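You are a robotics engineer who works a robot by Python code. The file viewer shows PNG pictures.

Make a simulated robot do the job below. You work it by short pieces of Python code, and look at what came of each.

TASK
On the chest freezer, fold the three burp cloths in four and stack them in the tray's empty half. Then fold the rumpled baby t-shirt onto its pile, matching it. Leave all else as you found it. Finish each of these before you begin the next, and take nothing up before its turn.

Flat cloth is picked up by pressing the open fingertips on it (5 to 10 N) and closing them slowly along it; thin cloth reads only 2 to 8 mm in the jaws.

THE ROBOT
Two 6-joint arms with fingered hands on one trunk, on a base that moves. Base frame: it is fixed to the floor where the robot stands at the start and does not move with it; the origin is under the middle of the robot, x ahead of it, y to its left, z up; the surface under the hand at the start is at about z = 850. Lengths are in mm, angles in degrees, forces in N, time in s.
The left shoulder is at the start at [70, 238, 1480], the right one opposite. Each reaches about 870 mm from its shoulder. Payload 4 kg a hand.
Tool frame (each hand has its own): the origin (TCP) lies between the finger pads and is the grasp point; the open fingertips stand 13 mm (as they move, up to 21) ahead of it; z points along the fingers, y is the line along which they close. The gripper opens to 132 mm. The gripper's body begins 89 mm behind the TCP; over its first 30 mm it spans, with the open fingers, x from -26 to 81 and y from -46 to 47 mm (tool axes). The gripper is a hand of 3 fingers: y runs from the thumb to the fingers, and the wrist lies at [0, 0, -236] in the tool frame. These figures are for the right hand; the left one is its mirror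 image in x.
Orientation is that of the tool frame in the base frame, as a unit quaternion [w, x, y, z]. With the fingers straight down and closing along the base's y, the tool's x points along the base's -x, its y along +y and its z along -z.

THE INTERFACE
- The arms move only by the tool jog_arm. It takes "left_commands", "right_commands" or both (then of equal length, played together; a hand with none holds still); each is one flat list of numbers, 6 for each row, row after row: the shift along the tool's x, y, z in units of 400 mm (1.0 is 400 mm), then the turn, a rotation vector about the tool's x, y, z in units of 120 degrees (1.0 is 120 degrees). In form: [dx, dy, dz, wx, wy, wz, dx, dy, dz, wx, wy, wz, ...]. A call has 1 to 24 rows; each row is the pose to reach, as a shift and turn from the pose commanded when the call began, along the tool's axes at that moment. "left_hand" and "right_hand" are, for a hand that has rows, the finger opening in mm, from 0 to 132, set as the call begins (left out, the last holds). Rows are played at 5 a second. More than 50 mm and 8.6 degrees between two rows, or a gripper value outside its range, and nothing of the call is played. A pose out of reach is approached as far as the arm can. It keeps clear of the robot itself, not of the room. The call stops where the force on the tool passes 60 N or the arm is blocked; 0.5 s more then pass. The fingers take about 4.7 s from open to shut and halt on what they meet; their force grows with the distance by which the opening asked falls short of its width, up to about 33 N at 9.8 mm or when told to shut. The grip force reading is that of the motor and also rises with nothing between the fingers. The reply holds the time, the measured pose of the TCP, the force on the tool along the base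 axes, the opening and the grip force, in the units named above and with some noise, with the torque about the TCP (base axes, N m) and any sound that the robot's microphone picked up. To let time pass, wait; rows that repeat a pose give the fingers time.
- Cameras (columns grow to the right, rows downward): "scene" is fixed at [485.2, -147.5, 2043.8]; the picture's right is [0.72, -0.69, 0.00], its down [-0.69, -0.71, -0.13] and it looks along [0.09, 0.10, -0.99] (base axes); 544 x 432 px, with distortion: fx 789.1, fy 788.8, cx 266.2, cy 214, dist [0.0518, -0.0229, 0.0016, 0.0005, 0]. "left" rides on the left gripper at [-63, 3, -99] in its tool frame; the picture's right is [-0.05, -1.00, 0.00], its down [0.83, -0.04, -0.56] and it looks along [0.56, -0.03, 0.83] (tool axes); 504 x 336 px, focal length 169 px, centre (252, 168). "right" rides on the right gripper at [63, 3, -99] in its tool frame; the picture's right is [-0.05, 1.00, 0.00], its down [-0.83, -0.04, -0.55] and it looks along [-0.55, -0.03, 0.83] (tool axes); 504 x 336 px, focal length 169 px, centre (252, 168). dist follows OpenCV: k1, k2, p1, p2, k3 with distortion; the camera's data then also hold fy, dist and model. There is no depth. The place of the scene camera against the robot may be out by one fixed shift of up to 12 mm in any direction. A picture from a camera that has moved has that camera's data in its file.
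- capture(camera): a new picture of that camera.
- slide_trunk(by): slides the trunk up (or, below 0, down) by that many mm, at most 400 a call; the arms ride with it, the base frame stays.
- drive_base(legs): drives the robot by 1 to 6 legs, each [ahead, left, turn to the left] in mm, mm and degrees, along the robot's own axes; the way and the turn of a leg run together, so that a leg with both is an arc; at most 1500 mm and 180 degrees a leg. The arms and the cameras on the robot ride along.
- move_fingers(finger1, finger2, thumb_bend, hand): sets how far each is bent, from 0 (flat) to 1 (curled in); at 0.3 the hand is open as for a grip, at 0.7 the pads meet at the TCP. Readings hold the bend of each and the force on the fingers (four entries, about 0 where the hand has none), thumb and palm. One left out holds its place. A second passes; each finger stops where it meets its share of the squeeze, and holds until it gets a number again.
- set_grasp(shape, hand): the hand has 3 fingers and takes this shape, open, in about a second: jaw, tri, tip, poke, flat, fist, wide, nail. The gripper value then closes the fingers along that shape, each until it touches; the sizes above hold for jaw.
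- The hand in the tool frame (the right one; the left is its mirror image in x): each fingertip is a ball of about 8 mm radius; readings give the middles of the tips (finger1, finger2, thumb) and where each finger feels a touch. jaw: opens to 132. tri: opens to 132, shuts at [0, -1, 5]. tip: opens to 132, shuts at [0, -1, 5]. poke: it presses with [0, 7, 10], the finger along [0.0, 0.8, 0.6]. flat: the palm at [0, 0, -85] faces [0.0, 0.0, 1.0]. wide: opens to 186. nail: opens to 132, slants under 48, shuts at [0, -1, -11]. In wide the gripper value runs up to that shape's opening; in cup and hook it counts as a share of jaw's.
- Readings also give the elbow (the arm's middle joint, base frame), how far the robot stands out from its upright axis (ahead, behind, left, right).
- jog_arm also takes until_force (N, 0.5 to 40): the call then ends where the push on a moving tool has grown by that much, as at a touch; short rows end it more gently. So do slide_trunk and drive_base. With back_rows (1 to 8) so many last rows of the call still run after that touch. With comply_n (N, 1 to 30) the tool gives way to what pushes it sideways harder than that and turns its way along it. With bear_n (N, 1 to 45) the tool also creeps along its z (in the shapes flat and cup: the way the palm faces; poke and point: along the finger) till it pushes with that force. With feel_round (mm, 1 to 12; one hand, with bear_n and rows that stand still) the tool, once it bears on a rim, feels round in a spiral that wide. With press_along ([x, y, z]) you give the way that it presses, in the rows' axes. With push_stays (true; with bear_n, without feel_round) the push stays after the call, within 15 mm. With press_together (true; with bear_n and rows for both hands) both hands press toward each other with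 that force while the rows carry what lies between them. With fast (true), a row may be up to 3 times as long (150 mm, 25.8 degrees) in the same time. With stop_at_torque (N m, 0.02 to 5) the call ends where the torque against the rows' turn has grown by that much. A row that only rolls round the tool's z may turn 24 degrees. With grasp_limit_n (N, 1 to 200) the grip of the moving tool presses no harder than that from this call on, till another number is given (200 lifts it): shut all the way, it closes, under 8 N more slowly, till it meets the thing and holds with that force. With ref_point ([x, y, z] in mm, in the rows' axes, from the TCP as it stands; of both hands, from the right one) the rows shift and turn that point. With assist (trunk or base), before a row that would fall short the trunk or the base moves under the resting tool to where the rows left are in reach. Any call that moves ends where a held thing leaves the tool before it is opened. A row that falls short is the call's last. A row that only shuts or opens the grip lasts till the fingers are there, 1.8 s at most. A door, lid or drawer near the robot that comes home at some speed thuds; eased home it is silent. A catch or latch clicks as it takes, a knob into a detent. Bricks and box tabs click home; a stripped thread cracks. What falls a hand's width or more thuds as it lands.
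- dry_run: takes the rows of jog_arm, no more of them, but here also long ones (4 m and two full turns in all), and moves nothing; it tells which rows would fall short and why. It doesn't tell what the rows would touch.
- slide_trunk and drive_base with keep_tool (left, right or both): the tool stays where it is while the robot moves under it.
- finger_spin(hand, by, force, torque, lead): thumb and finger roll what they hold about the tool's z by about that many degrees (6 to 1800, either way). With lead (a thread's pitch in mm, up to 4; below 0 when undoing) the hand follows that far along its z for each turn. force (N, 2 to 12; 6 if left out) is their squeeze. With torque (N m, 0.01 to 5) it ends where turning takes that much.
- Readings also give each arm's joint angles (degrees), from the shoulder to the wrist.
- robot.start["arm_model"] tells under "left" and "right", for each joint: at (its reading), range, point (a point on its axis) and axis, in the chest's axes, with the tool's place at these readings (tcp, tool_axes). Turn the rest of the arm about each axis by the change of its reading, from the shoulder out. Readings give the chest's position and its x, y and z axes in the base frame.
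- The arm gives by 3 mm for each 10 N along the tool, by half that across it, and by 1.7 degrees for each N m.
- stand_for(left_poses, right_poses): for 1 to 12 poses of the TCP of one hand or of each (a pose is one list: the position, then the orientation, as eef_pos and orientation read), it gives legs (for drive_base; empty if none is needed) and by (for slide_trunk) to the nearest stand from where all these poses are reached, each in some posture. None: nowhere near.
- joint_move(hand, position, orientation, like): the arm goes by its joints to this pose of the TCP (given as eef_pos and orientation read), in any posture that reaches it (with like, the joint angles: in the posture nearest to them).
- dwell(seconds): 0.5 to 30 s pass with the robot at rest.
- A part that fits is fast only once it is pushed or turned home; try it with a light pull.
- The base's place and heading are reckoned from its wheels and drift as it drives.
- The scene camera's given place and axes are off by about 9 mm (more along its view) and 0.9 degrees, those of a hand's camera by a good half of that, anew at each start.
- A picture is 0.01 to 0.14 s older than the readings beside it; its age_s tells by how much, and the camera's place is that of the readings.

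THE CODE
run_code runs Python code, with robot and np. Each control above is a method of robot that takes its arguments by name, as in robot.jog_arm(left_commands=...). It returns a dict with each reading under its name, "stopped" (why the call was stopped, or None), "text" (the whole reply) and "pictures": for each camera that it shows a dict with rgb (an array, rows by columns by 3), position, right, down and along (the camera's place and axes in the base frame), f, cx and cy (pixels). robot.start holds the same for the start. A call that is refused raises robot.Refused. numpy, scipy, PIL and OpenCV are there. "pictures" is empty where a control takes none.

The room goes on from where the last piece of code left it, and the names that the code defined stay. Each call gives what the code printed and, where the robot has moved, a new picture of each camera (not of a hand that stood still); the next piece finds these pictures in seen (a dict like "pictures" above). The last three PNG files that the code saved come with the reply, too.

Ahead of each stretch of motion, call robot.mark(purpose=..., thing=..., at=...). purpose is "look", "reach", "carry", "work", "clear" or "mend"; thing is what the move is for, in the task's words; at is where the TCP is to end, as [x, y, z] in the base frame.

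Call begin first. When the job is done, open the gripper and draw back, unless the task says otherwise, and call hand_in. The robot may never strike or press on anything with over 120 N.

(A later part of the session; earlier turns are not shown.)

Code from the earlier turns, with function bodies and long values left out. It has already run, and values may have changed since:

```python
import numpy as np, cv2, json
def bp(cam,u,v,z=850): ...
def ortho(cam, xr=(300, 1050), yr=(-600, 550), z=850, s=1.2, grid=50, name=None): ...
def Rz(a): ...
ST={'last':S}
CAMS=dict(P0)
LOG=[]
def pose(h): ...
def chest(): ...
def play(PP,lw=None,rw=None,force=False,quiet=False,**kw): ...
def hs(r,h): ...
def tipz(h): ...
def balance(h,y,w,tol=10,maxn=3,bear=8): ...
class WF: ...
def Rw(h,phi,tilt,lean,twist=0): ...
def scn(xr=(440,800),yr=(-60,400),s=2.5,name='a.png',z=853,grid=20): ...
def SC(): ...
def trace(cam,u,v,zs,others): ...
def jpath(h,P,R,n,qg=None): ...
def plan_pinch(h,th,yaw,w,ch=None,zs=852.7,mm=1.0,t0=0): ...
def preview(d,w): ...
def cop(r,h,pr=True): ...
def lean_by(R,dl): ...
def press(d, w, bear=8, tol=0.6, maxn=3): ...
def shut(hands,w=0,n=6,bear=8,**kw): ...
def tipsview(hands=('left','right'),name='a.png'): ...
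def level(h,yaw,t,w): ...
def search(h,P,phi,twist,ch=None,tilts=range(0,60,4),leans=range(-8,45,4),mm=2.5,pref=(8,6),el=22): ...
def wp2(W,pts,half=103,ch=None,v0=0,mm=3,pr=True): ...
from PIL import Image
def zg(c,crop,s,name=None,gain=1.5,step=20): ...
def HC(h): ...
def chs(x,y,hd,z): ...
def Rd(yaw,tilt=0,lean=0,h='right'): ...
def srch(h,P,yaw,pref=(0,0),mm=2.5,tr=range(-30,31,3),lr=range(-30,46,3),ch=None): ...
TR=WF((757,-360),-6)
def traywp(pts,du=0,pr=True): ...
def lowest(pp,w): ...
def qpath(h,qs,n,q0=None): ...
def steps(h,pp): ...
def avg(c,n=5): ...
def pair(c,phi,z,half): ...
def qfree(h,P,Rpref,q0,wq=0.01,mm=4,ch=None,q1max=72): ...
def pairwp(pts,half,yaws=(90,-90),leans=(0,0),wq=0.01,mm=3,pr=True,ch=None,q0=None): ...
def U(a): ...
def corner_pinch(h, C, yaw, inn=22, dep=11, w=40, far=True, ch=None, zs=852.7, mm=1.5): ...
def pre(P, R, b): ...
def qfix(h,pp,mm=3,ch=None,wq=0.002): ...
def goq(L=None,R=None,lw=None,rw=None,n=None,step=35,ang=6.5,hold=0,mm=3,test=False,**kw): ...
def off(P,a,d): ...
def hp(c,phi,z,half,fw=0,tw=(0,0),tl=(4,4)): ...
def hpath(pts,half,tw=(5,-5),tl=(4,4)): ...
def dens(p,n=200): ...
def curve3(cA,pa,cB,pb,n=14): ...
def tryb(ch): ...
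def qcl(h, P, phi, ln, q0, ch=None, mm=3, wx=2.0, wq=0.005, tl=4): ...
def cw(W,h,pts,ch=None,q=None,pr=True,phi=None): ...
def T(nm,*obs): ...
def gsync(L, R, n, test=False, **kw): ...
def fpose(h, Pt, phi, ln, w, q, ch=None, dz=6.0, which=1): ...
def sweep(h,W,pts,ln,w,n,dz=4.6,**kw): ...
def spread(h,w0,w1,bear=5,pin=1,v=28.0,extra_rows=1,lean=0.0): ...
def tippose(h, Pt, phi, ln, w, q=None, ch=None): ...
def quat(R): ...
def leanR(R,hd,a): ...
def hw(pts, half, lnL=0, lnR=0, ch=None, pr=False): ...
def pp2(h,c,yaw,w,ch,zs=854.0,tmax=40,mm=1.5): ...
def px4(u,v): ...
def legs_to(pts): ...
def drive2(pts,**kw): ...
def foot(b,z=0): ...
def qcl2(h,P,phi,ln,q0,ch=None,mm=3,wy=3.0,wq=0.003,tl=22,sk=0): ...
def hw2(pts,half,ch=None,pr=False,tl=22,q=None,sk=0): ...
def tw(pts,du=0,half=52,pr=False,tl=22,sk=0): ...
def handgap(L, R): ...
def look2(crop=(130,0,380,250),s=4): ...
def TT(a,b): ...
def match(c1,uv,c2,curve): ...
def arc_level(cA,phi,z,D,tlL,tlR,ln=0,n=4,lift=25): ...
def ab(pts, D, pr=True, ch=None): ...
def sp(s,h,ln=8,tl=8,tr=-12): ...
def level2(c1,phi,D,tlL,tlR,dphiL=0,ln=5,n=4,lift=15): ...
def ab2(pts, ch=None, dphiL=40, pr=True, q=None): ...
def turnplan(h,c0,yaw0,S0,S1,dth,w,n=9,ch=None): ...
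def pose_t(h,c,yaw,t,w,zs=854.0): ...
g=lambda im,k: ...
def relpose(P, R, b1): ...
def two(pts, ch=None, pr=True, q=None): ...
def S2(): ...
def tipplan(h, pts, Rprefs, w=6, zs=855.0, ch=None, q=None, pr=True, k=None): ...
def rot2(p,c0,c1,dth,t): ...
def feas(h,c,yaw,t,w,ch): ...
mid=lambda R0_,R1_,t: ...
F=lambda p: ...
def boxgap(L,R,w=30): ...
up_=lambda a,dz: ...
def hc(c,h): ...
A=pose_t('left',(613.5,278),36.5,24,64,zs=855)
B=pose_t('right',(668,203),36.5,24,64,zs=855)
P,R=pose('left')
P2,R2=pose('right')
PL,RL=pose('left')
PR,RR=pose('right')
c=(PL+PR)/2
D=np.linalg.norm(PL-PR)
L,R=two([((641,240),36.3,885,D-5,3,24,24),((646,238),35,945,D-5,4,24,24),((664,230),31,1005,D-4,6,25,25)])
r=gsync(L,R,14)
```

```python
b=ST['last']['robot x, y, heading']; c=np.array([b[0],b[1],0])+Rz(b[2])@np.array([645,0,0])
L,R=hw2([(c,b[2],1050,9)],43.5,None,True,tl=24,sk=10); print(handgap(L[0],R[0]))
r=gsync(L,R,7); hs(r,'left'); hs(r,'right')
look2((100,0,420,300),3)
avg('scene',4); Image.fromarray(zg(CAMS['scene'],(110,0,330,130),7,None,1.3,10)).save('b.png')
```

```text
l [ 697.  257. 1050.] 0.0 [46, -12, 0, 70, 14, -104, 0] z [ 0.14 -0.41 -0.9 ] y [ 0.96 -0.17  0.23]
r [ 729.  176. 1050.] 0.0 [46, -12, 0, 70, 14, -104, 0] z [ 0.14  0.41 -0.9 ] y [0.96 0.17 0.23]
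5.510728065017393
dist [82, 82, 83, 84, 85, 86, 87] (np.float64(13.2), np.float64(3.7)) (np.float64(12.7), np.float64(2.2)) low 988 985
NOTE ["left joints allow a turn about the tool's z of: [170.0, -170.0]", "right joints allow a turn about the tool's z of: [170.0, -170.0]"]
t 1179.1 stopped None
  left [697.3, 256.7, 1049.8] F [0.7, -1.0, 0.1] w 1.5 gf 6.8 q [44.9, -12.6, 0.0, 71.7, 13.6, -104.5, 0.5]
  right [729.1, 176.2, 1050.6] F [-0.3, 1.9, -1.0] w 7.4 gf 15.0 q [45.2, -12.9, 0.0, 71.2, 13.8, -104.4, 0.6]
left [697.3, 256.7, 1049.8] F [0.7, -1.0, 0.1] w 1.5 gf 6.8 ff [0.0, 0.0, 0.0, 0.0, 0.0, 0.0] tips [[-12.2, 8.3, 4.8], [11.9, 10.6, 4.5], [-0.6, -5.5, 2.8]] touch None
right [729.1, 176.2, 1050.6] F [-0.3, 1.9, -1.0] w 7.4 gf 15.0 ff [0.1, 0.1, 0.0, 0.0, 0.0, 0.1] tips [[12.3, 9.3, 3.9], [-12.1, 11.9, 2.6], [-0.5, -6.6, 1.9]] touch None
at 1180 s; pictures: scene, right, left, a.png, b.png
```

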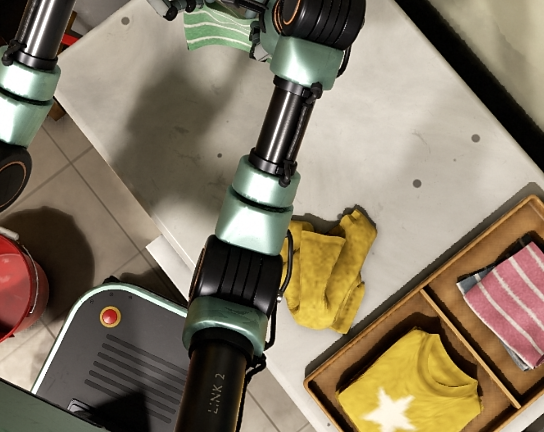

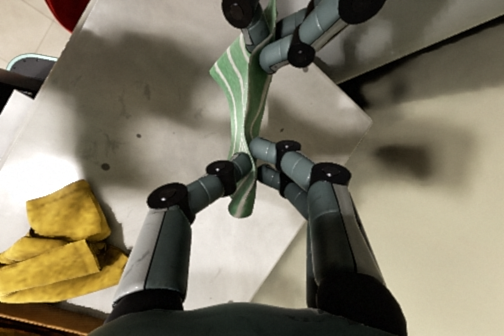

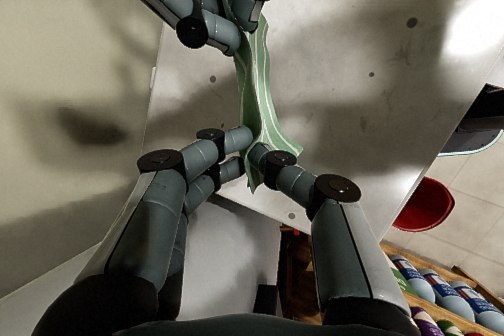

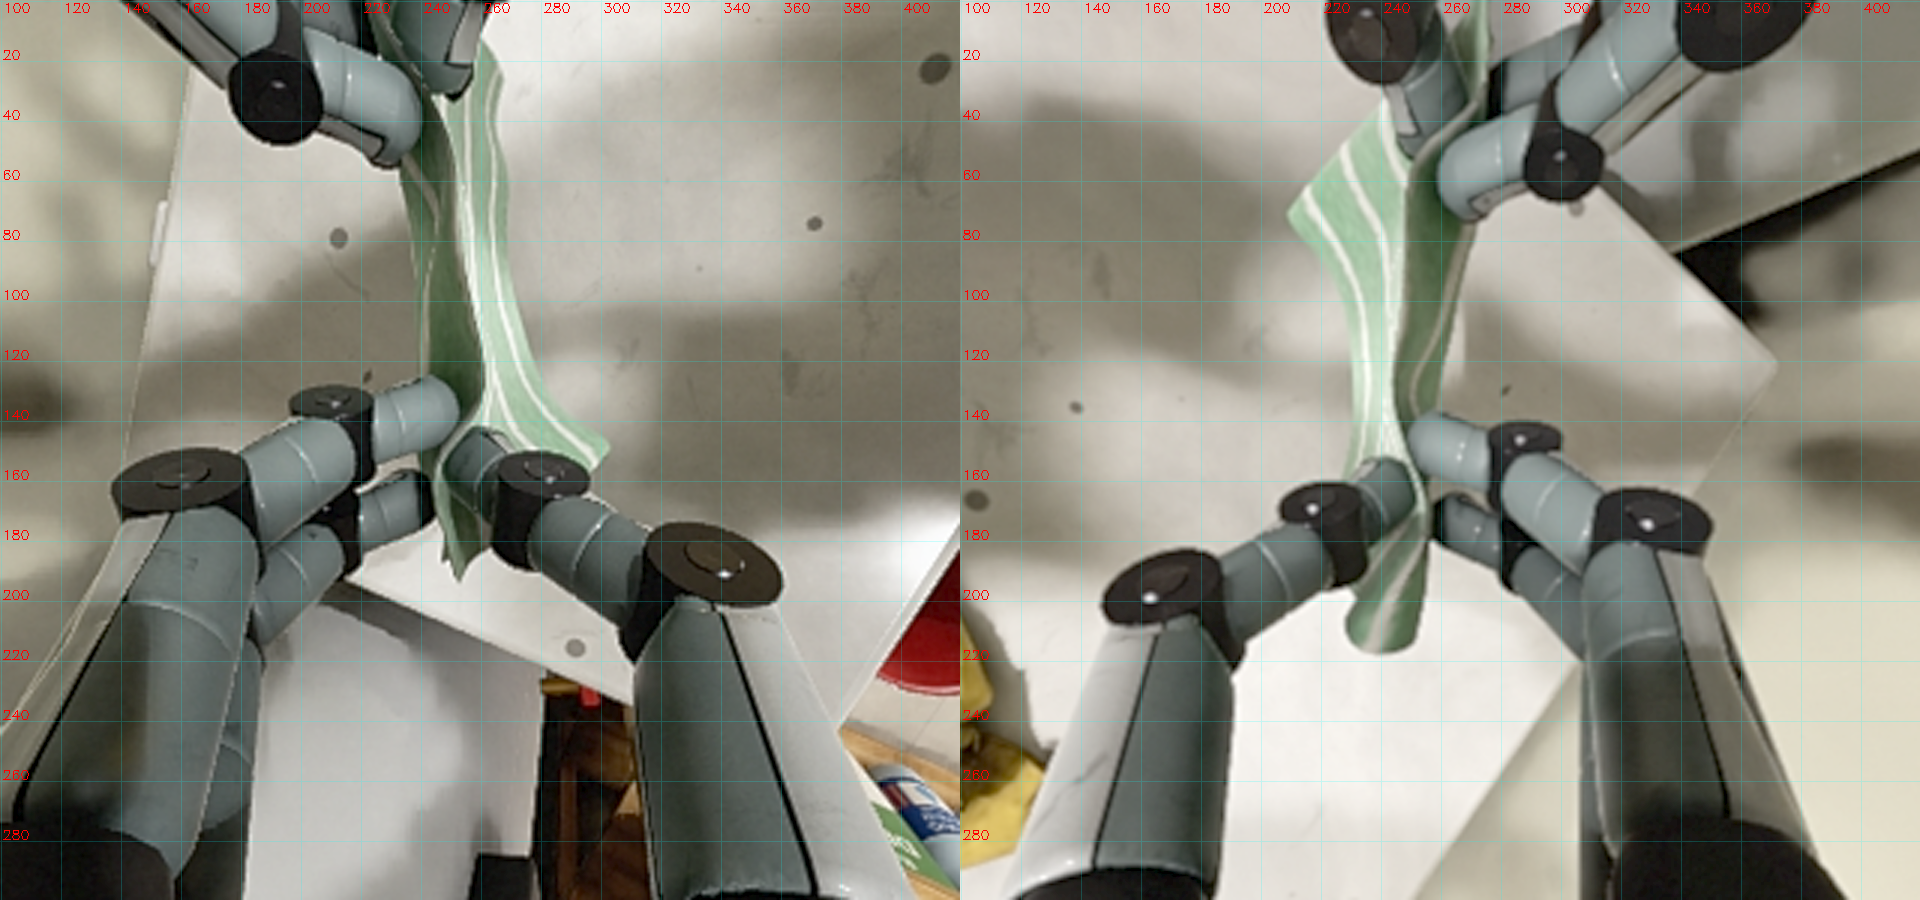

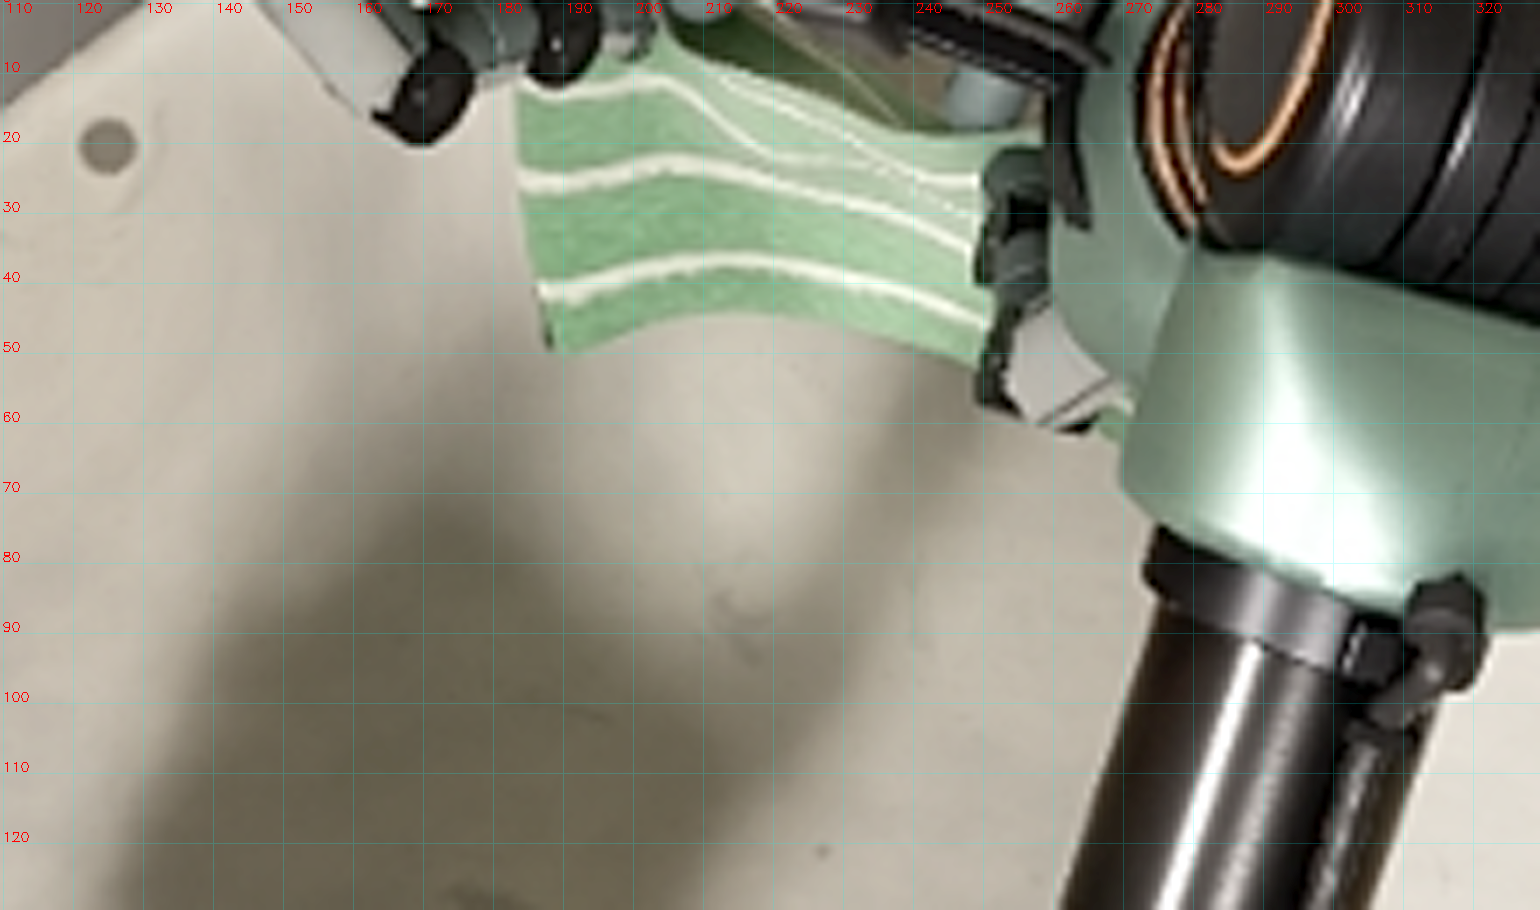

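```python
robot.mark(purpose='carry',thing='green burp cloth',at=[692.,-350.,1050.])
r=drive2([(82,-165,9),(52,-282,-6)])
hs(r,'left');hs(r,'right')
avg('left',6); avg('right',6); avg('scene',4)
Image.fromarray(np.hstack([g(ortho(HC(h),xr=(630,890),yr=(-500,-240),s=3.5,grid=20,z=878),1.4) for h in('left','right')])).save('a.png')
```

```text
t 1182.7 stopped None
  left [698.5, -299.0, 1049.6] F [0.5, -1.1, 0.2] w 0.0 gf 6.0 q [44.9, -12.6, 0.0, 71.7, 13.6, -104.5, 0.5]
  right [689.5, -385.2, 1050.3] F [0.2, 1.4, -1.3] w 7.4 gf 14.5 q [45.2, -12.9, 0.0, 71.2, 13.8, -104.4, 0.6]
[53.3, -277.1, -6.0] [57.7, -278.4, 1349.1] []
left [698.5, -299.0, 1049.6] F [0.5, -1.1, 0.2] w 0.0 gf 6.0 ff [0.0, 0.0, 0.1, 0.0, 0.1, 0.0] tips [[-12.5, 8.1, 4.9], [11.9, 10.6, 4.5], [-0.6, -5.5, 2.8]] touch None
right [689.5, -385.2, 1050.3] F [0.2, 1.4, -1.3] w 7.4 gf 14.5 ff [0.0, 0.0, 0.1, 0.0, 0.0, 0.0] tips [[12.3, 9.3, 3.9], [-12.1, 11.9, 2.6], [-0.5, -6.6, 1.9]] touch None
at 1185 s; pictures: scene, right, left, a.png
```

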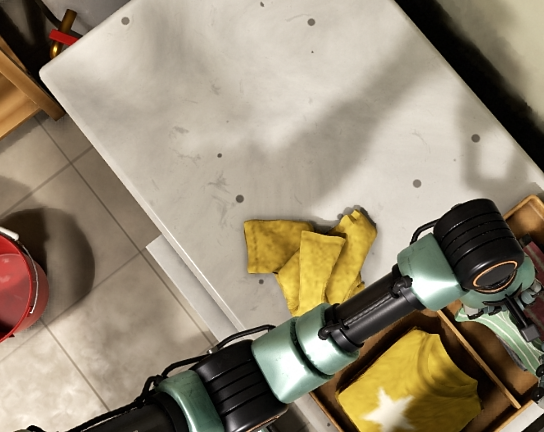

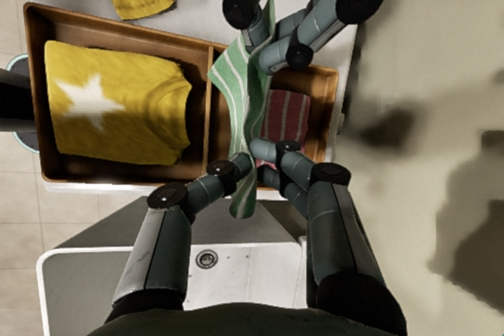

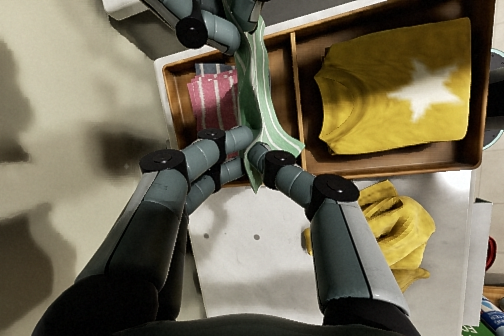

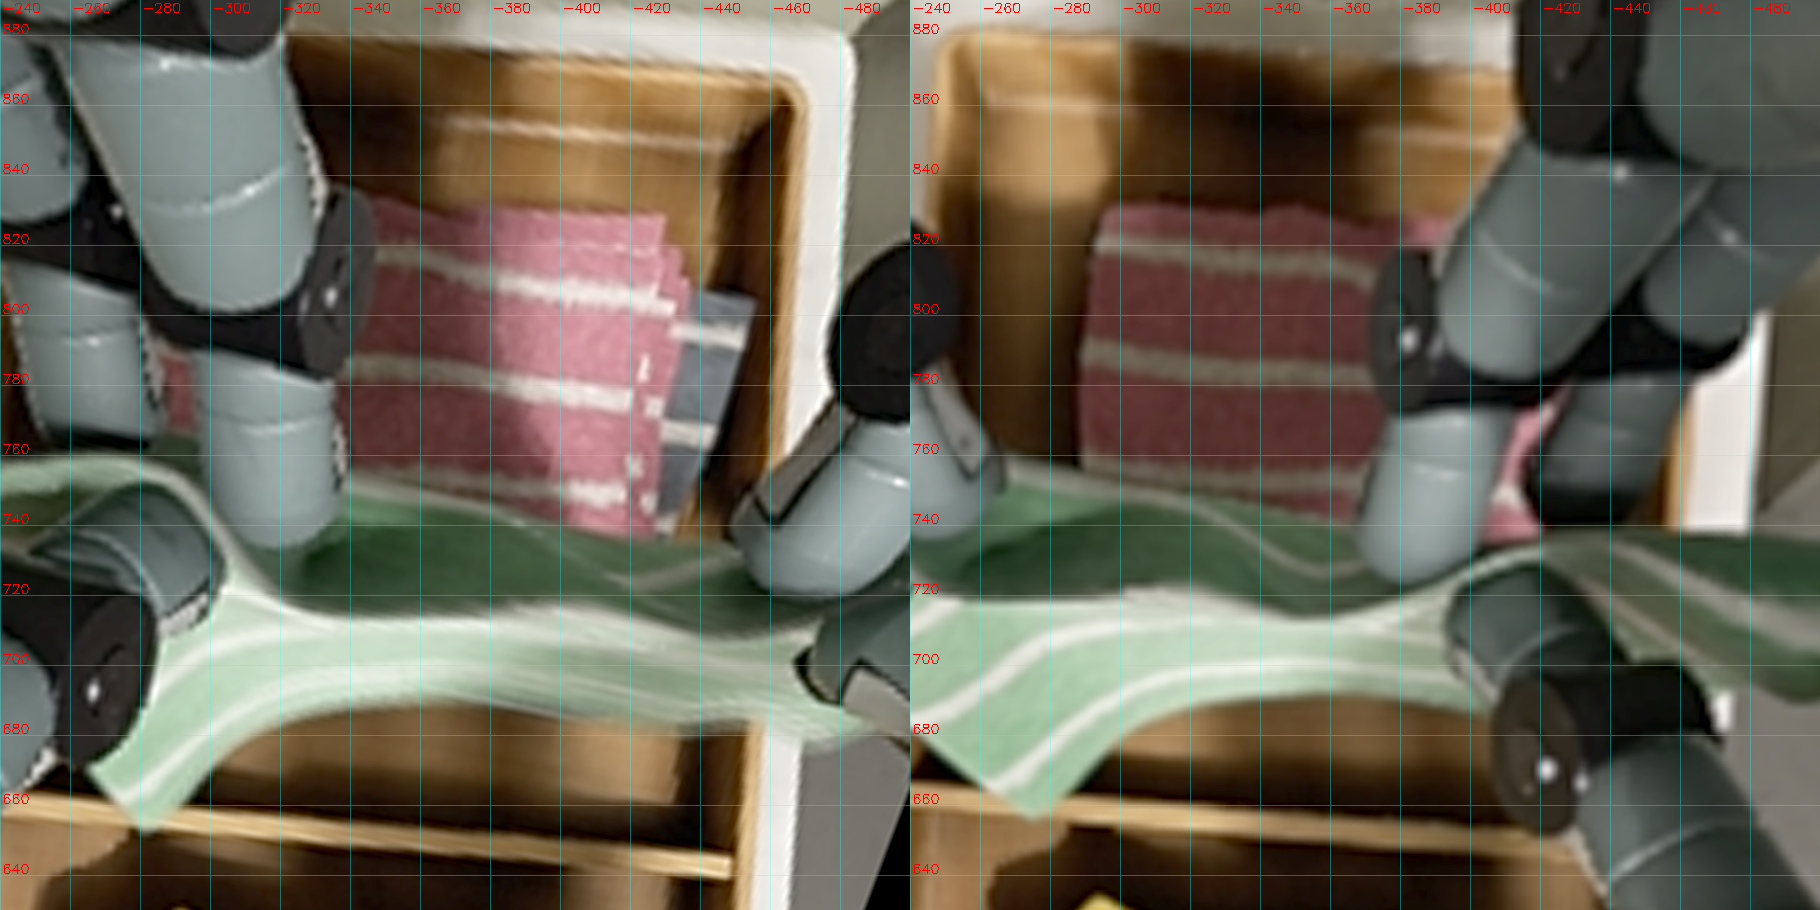

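```python
robot.mark(purpose='carry',thing='green burp cloth',at=[float(x) for x in TR.p(-48,7,904)])
L,R=tw([(20,1030,18),(84,1000,27)],du=7,half=42.8,tl=25,sk=3,pr=True); print([handgap(a,b) for a,b in zip(L,R)])
r=gsync(L,R,11)
hs(r,'left');hs(r,'right')
look2((100,0,420,300),3)
```

```text
l [ 782. -313. 1030.] 0.0 [56, -10, 0, 45, 17, -81, 0] z [ 0.28 -0.42 -0.86] y [ 0.94 -0.05  0.33]
r [ 773. -398. 1030.] 0.0 [56, -10, 0, 45, 17, -81, 0] z [ 0.28  0.42 -0.86] y [0.94 0.05 0.33]
l [ 846. -319. 1000.] 0.1 [60, -10, 0, 28, 18, -54, -10] z [ 0.52 -0.4  -0.76] y [ 0.81 -0.04  0.58]
r [ 837. -404. 1000.] 0.1 [60, -9, 0, 28, 19, -54, -10] z [ 0.52  0.4  -0.76] y [0.82 0.04 0.58]
[np.float64(11.587550285198569), np.float64(5.760378197604619)]
dist [87, 86, 86, 86, 86, 86, 86, 86, 86, 86, 86] (np.float64(17.6), np.float64(4.0)) (np.float64(17.7), np.float64(4.0)) low 983 983
NOTE ["left joints allow a turn about the tool's z of: [160.0, -180.0]", "right joints allow a turn about the tool's z of: [180.0, -160.0]"]
t 1188.2 stopped None
  left [844.8, -319.6, 1000.7] F [0.6, -0.2, 0.5] w 0.0 gf 6.2 q [57.6, -10.0, 0.0, 33.4, 16.9, -56.3, -8.6]
  right [835.9, -404.4, 999.6] F [0.1, 0.9, -0.6] w 6.7 gf 14.9 q [57.2, -9.6, 0.0, 34.1, 17.0, -56.8, -8.1]
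left [844.8, -319.6, 1000.7] F [0.6, -0.2, 0.5] w 0.0 gf 6.2 ff [0.1, 0.1, 0.0, 0.1, 0.1, 0.0] tips [[-12.5, 8.1, 4.9], [11.9, 10.6, 4.5], [-0.6, -5.5, 2.8]] touch None
right [835.9, -404.4, 999.6] F [0.1, 0.9, -0.6] w 6.7 gf 14.9 ff [0.1, 0.1, 0.1, 0.0, 0.1, 0.0] tips [[12.3, 9.3, 3.9], [-11.5, 12.1, 3.7], [-0.5, -6.6, 1.9]] touch None
at 1189 s; pictures: scene, right, left, a.png
```

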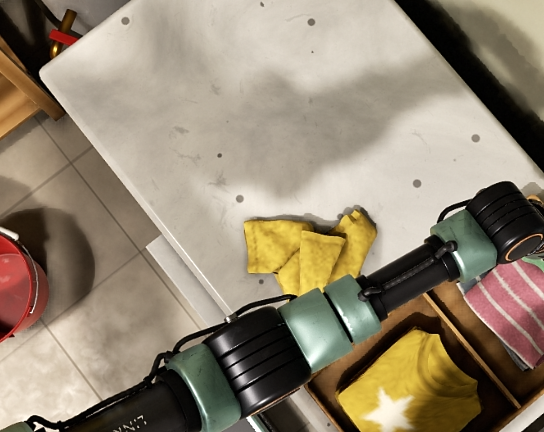

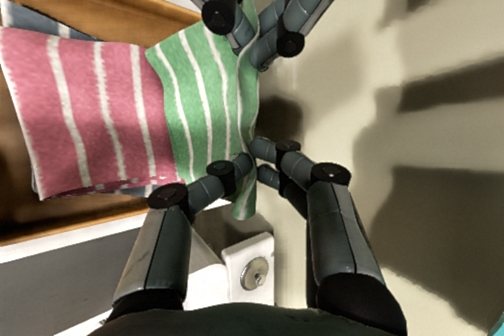

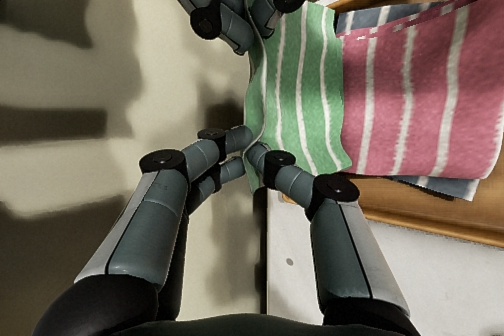

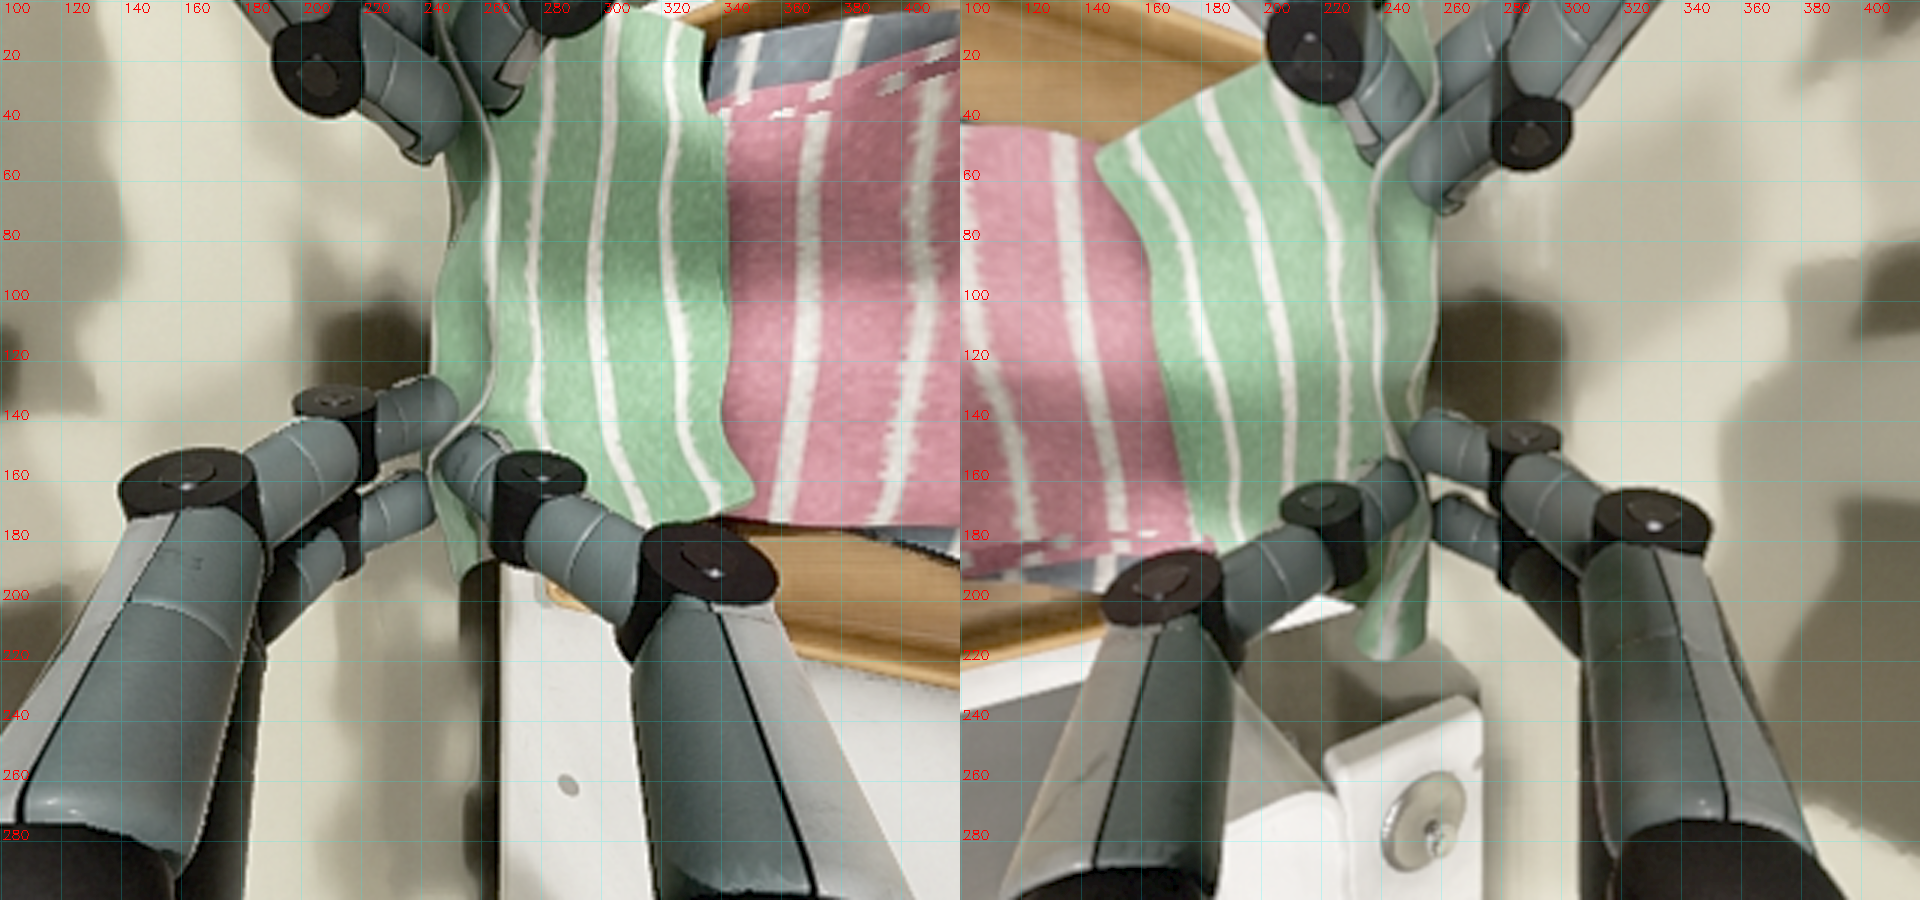

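```python
print('left corner',TT((351,163),(145,49)))
cv_=[(145,49),(152,65),(160,80),(163,100),(166,120),(170,140),(174,160),(179,178),(185,190)]
for uv in [(344,148),(340,130),(343,105),(342,80),(342,55),(335,38),(333,12)]:
    p,e=match(HC('left'),uv,HC('right'),cv_); print(uv,TR.inv(p).round(),round(e,1))
for nm,pts,c2 in [('pink s',[(371,50),(369,90),(366,130),(362,165)],[(135,48),(137,80),(142,110),(148,140),(152,175)])]:
    print(nm,[TR.inv(match(HC('left'),uv,HC('right'),c2)[0]).round().tolist() for uv in pts])
for n,c,s in LOG:
    pass
old=[(n,c,s) for n,c,s in LOG if n in('left','right') and abs(s['left_eef_pos'][2]-990)<3 and s['left_eef_pos'][1]<-250 and s['left_eef_pos'][0]>830]
print(len(old),[ (n,s['time_s']) for n,c,s in old][-6:])
o={n:c for n,c,s in old}
Image.fromarray(np.hstack([zg(o[h],(100,0,420,230),3,None,1.5) for h in('left','right')])).save('a.png')
```

```text
left corner (array([ 33.,  62., 901.]), array([2.3, 2.3]))
(344, 148) [ 35.  45. 924.] 0.0
(340, 130) [ 38.  29. 941.] 0.0
(343, 105) [ 31.  16. 990.] 0.0
(342, 80) [  30.    8. 1008.] 0.0
(342, 55) [  32.   -4. 1003.] 0.0
(335, 38) [ 61. -71. 873.] 0.1
(333, 12) [ 52. -64. 932.] 0.0
pink s [[21.0, 3.0, 1020.0], [21.0, 10.0, 992.0], [22.0, 29.0, 979.0], [13.0, 9.0, 1228.0]]
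6 [('left', 1073.4), ('left', 1073.4), ('left', 1073.4), ('right', 1073.4), ('right', 1073.4), ('right', 1073.4)]
at 1189 s; pictures: a.png
```

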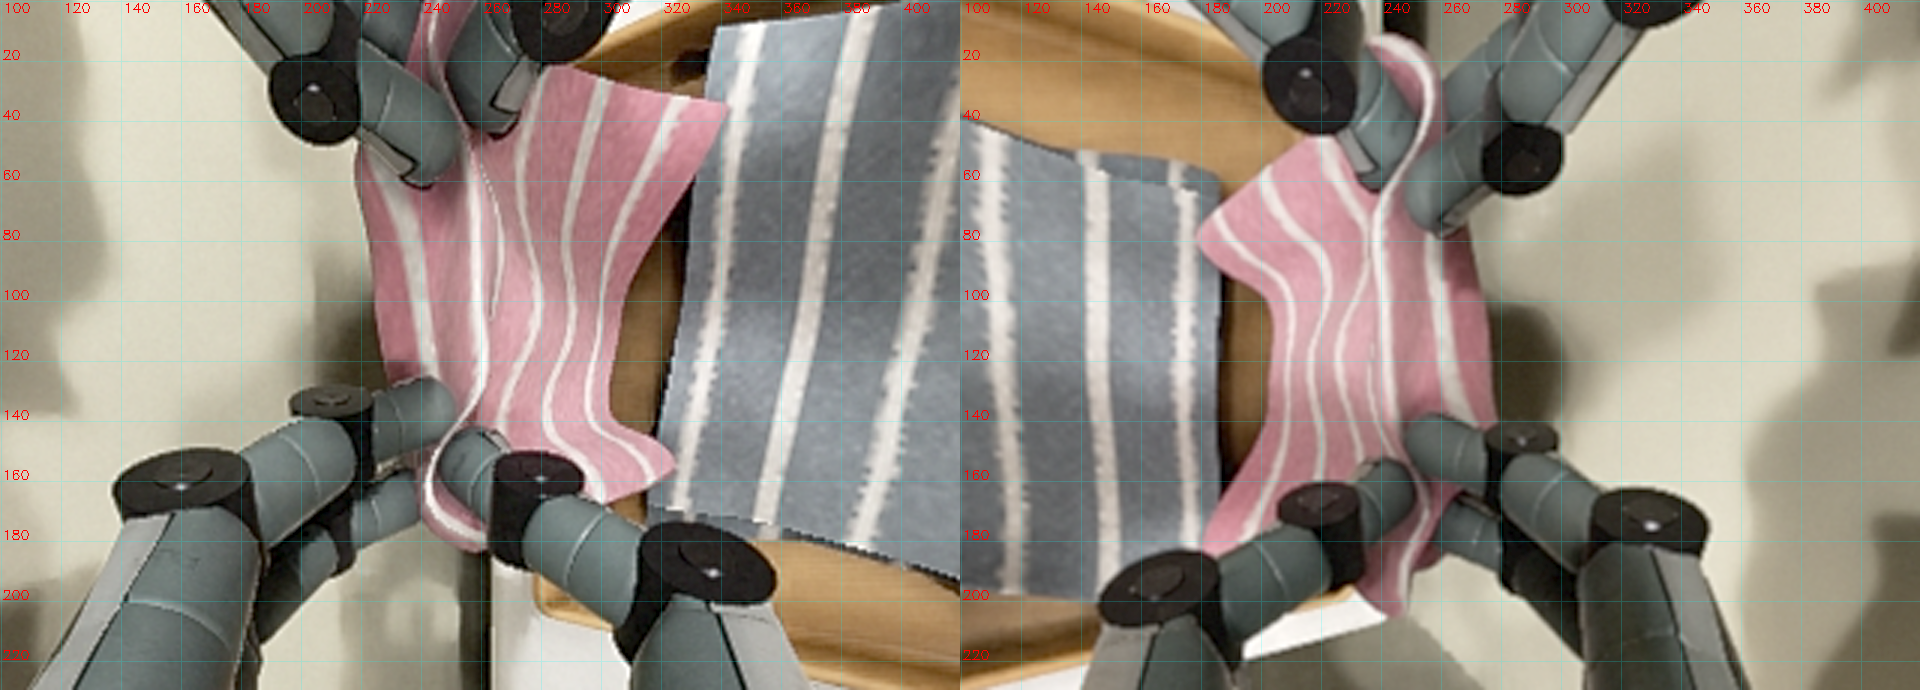

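```python
cl0,cr0=HC('left'),HC('right')
print([TR.inv(bp(cl0,u,v,888)).round().tolist() for u,v in [(343,105),(342,55),(333,12)]],[TR.inv(bp(cr0,u,v,888)).round().tolist() for u,v in [(163,100),(170,140),(179,178)]])
L,R=tw([(84,1018,27)],du=7,half=42.8,tl=25,sk=0,pr=True)
r=gsync(L,R,4)
look2((100,0,420,230),3)
```

```text
[[45.0, 3.0, 888.0], [50.0, -47.0, 888.0], [62.0, -89.0, 888.0]] [[48.0, 22.0, 888.0], [51.0, -20.0, 888.0], [57.0, -64.0, 888.0]]
l [ 846. -319. 1018.] 0.0 [62, -9, 0, 28, 19, -57, -6] z [ 0.49 -0.41 -0.77] y [0.84 0.   0.54]
r [ 837. -404. 1018.] 0.0 [62, -9, 0, 28, 19, -58, -6] z [ 0.49  0.41 -0.77] y [ 0.84 -0.    0.53]
dist [85, 85, 86, 86] (np.float64(5.1), np.float64(1.2)) (np.float64(5.5), np.float64(1.1)) low 987 986
NOTE ["left joints allow a turn about the tool's z of: [160.0, -170.0]", "right joints allow a turn about the tool's z of: [170.0, -160.0]"]
t 1190.2 stopped None
  left [846.3, -318.8, 1017.6] F [0.1, 0.0, 0.2] w 0.0 gf 7.1 q [60.1, -9.5, 0.0, 32.2, 18.4, -59.1, -5.1]
  right [837.9, -404.4, 1018.0] F [0.1, 0.7, -0.4] w 6.7 gf 14.9 q [60.4, -9.0, 0.0, 31.9, 19.1, -59.5, -5.7]
at 1191 s; pictures: scene, right, left, a.png
```

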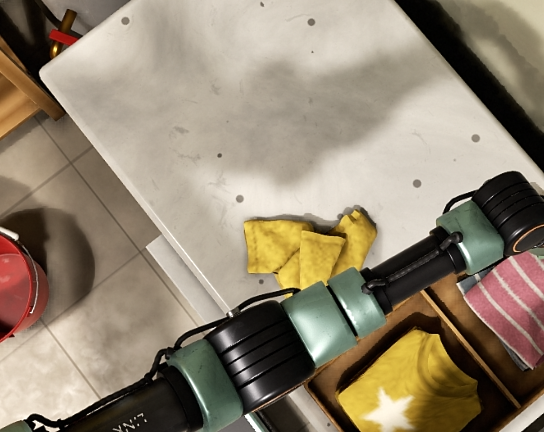

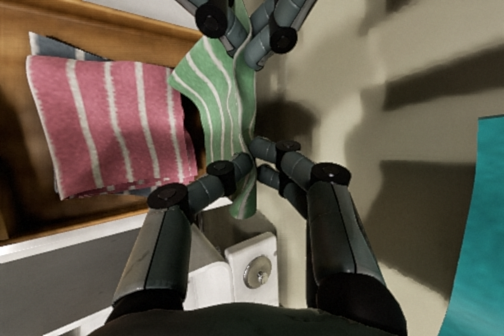

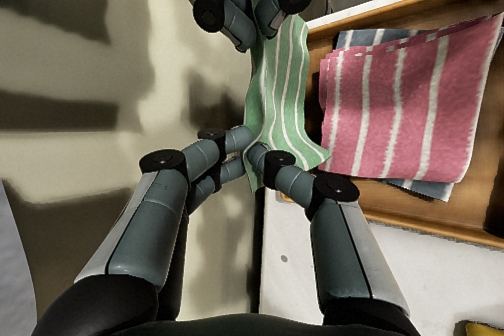

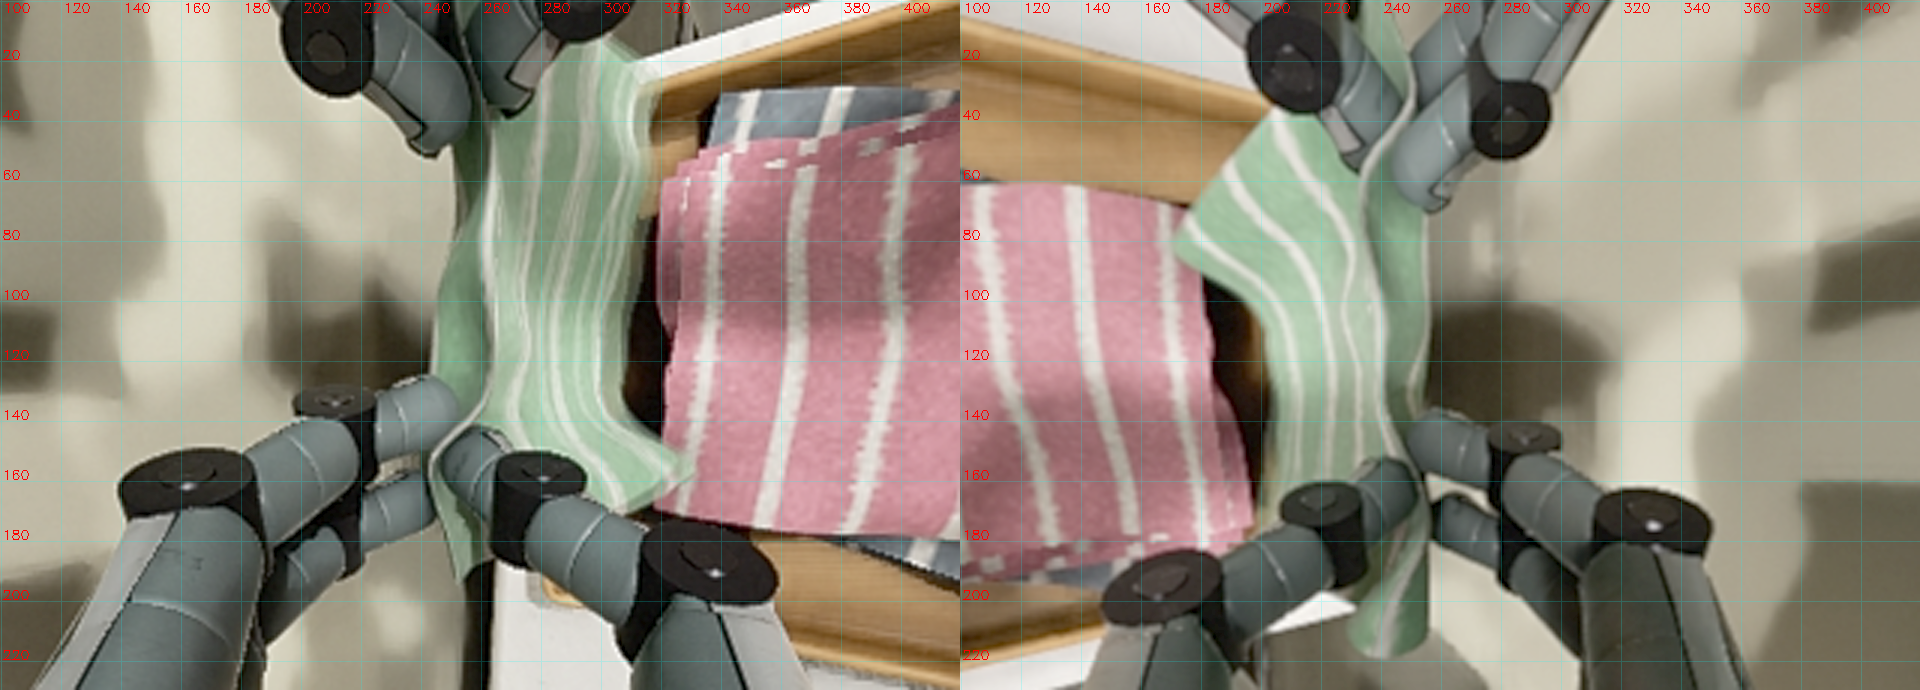

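```python
robot.mark(purpose='work',thing='green burp cloth: lay it on the stack',at=[float(x) for x in TR.p(-48,7,904)])
L,R=tw([(87,999,27),(70,989,25),(42,980,22)],du=7,half=42.6,tl=26,sk=8,pr=True); print([round(handgap(a,b),1) for a,b in zip(L,R)])
r=gsync(L,R,12)
hs(r,'left');hs(r,'right')
look2((100,0,420,260),3)
```

```text
l [ 849. -320.  999.] 0.1 [59, -9, 0, 28, 20, -52, -15] z [ 0.53 -0.41 -0.74] y [ 0.78 -0.11  0.62]
r [ 840. -404.  999.] 0.1 [60, -9, 0, 28, 20, -53, -15] z [ 0.53  0.41 -0.75] y [0.78 0.11 0.61]
l [ 832. -318.  989.] 0.0 [59, -9, 0, 28, 20, -57, -14] z [ 0.46 -0.42 -0.78] y [ 0.83 -0.12  0.55]
r [ 823. -403.  989.] 0.0 [59, -9, 0, 28, 20, -58, -14] z [ 0.46  0.42 -0.78] y [0.83 0.12 0.55]
l [ 804. -315.  980.] 0.0 [59, -9, 0, 29, 21, -66, -11] z [ 0.34 -0.44 -0.83] y [ 0.9  -0.13  0.43]
r [ 795. -400.  980.] 0.0 [59, -9, 0, 29, 21, -66, -11] z [ 0.34  0.44 -0.83] y [0.9  0.13 0.43]
[np.float64(5.1), np.float64(8.6), np.float64(12.8)]
dist [86, 85, 85, 85, 85, 85, 85, 85, 85, 85, 85, 85] (np.float64(8.5), np.float64(2.5)) (np.float64(8.5), np.float64(2.5)) low 964 964
NOTE ["left joints allow a turn about the tool's z of: [160.0, -180.0]", "right joints allow a turn about the tool's z of: [180.0, -160.0]"]
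t 1194.2 stopped None
  left [803.9, -315.7, 980.6] F [0.4, -0.3, 1.0] w 0.0 gf 7.1 q [58.4, -9.0, 0.0, 31.6, 20.4, -67.3, -10.9]
  right [794.2, -399.8, 979.9] F [0.0, 1.0, -0.6] w 6.7 gf 14.6 q [57.0, -8.6, 0.0, 34.2, 20.2, -68.3, -10.1]
left [803.9, -315.7, 980.6] F [0.4, -0.3, 1.0] w 0.0 gf 7.1 ff [0.0, 0.0, 0.0, 0.0, 0.0, 0.1] tips [[-12.5, 8.1, 4.9], [11.9, 10.6, 4.5], [-0.6, -5.5, 2.8]] touch None
right [794.2, -399.8, 979.9] F [0.0, 1.0, -0.6] w 6.7 gf 14.6 ff [0.0, 0.1, 0.0, 0.0, 0.1, 0.0] tips [[12.3, 9.3, 3.9], [-11.5, 12.1, 3.7], [-0.5, -6.6, 1.9]] touch None
at 1195 s; pictures: scene, right, left, a.png
```

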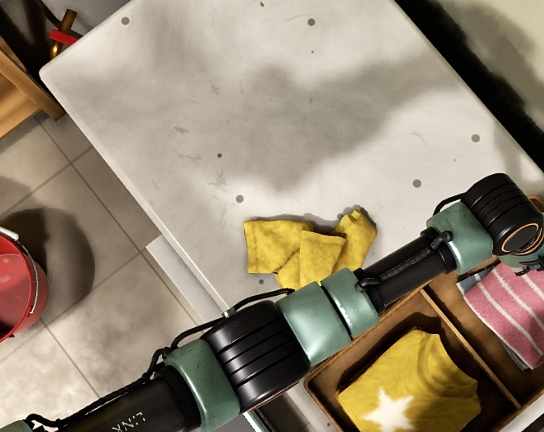

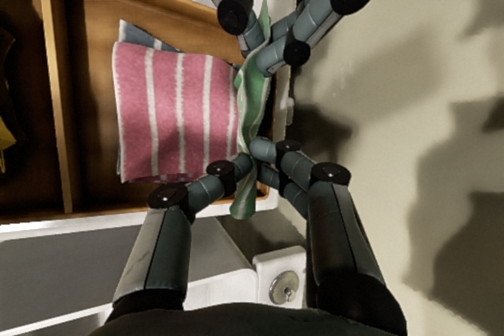

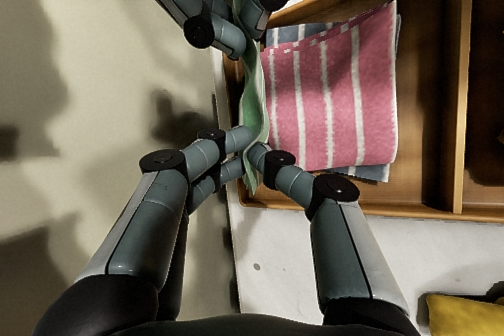

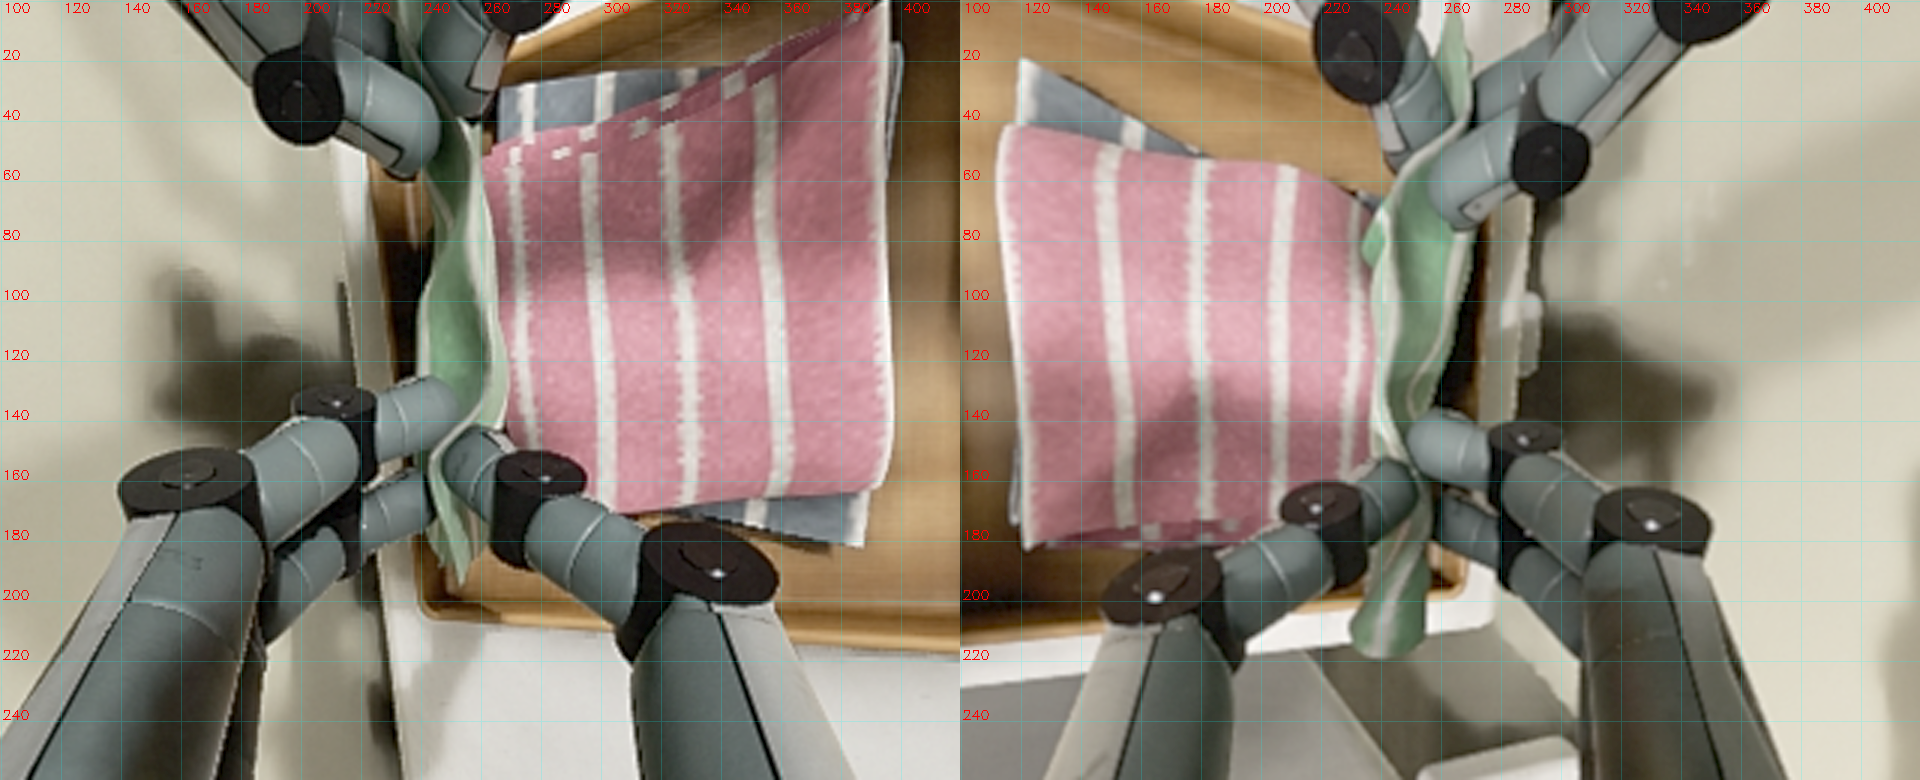

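```python
L,R=tw([(20,969,21),(-4,949,21)],du=7,half=42.6,tl=25,sk=5,pr=False); print([round(handgap(a,b),1) for a,b in zip(L,R)])
r=gsync(L,R,9)
hs(r,'left');hs(r,'right')
avg('left',8); avg('right',8); avg('scene',8)
A_=zg(CAMS['left'],(160,0,340,210),5,None,1.5,10); B_=zg(CAMS['right'],(160,0,340,210),5,None,1.5,10)
Image.fromarray(np.hstack([A_,B_])).save('a.png')
```

```text
[np.float64(10.3), np.float64(10.2)]
dist [85, 85, 85, 85, 85, 85, 85, 85, 85] (np.float64(7.7), np.float64(1.1)) (np.float64(7.5), np.float64(1.0)) low 933 933
NOTE ["left joints allow a turn about the tool's z of: [160.0, -170.0]", "right joints allow a turn about the tool's z of: [170.0, -160.0]"]
t 1197.5 stopped None
  left [758.7, -310.1, 948.2] F [0.3, -0.1, 0.2] w 0.0 gf 6.7 q [43.8, -10.5, 0.0, 52.6, 16.0, -74.4, -5.6]
  right [750.0, -395.3, 948.7] F [0.0, 1.3, -0.8] w 6.7 gf 15.0 q [43.5, -10.0, 0.0, 53.3, 16.2, -74.7, -5.6]
left [758.7, -310.1, 948.2] F [0.3, -0.1, 0.2] w 0.0 gf 6.7 ff [0.0, 0.1, 0.0, 0.0, 0.0, 0.0] tips [[-12.5, 8.1, 4.9], [11.9, 10.6, 4.5], [-0.6, -5.5, 2.8]] touch None
right [750.0, -395.3, 948.7] F [0.0, 1.3, -0.8] w 6.7 gf 15.0 ff [0.0, 0.0, 0.0, 0.0, 0.0, 0.1] tips [[12.3, 9.3, 3.9], [-11.5, 12.1, 3.7], [-0.5, -6.6, 1.9]] touch None
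at 1197 s; pictures: scene, right, left, a.png
```

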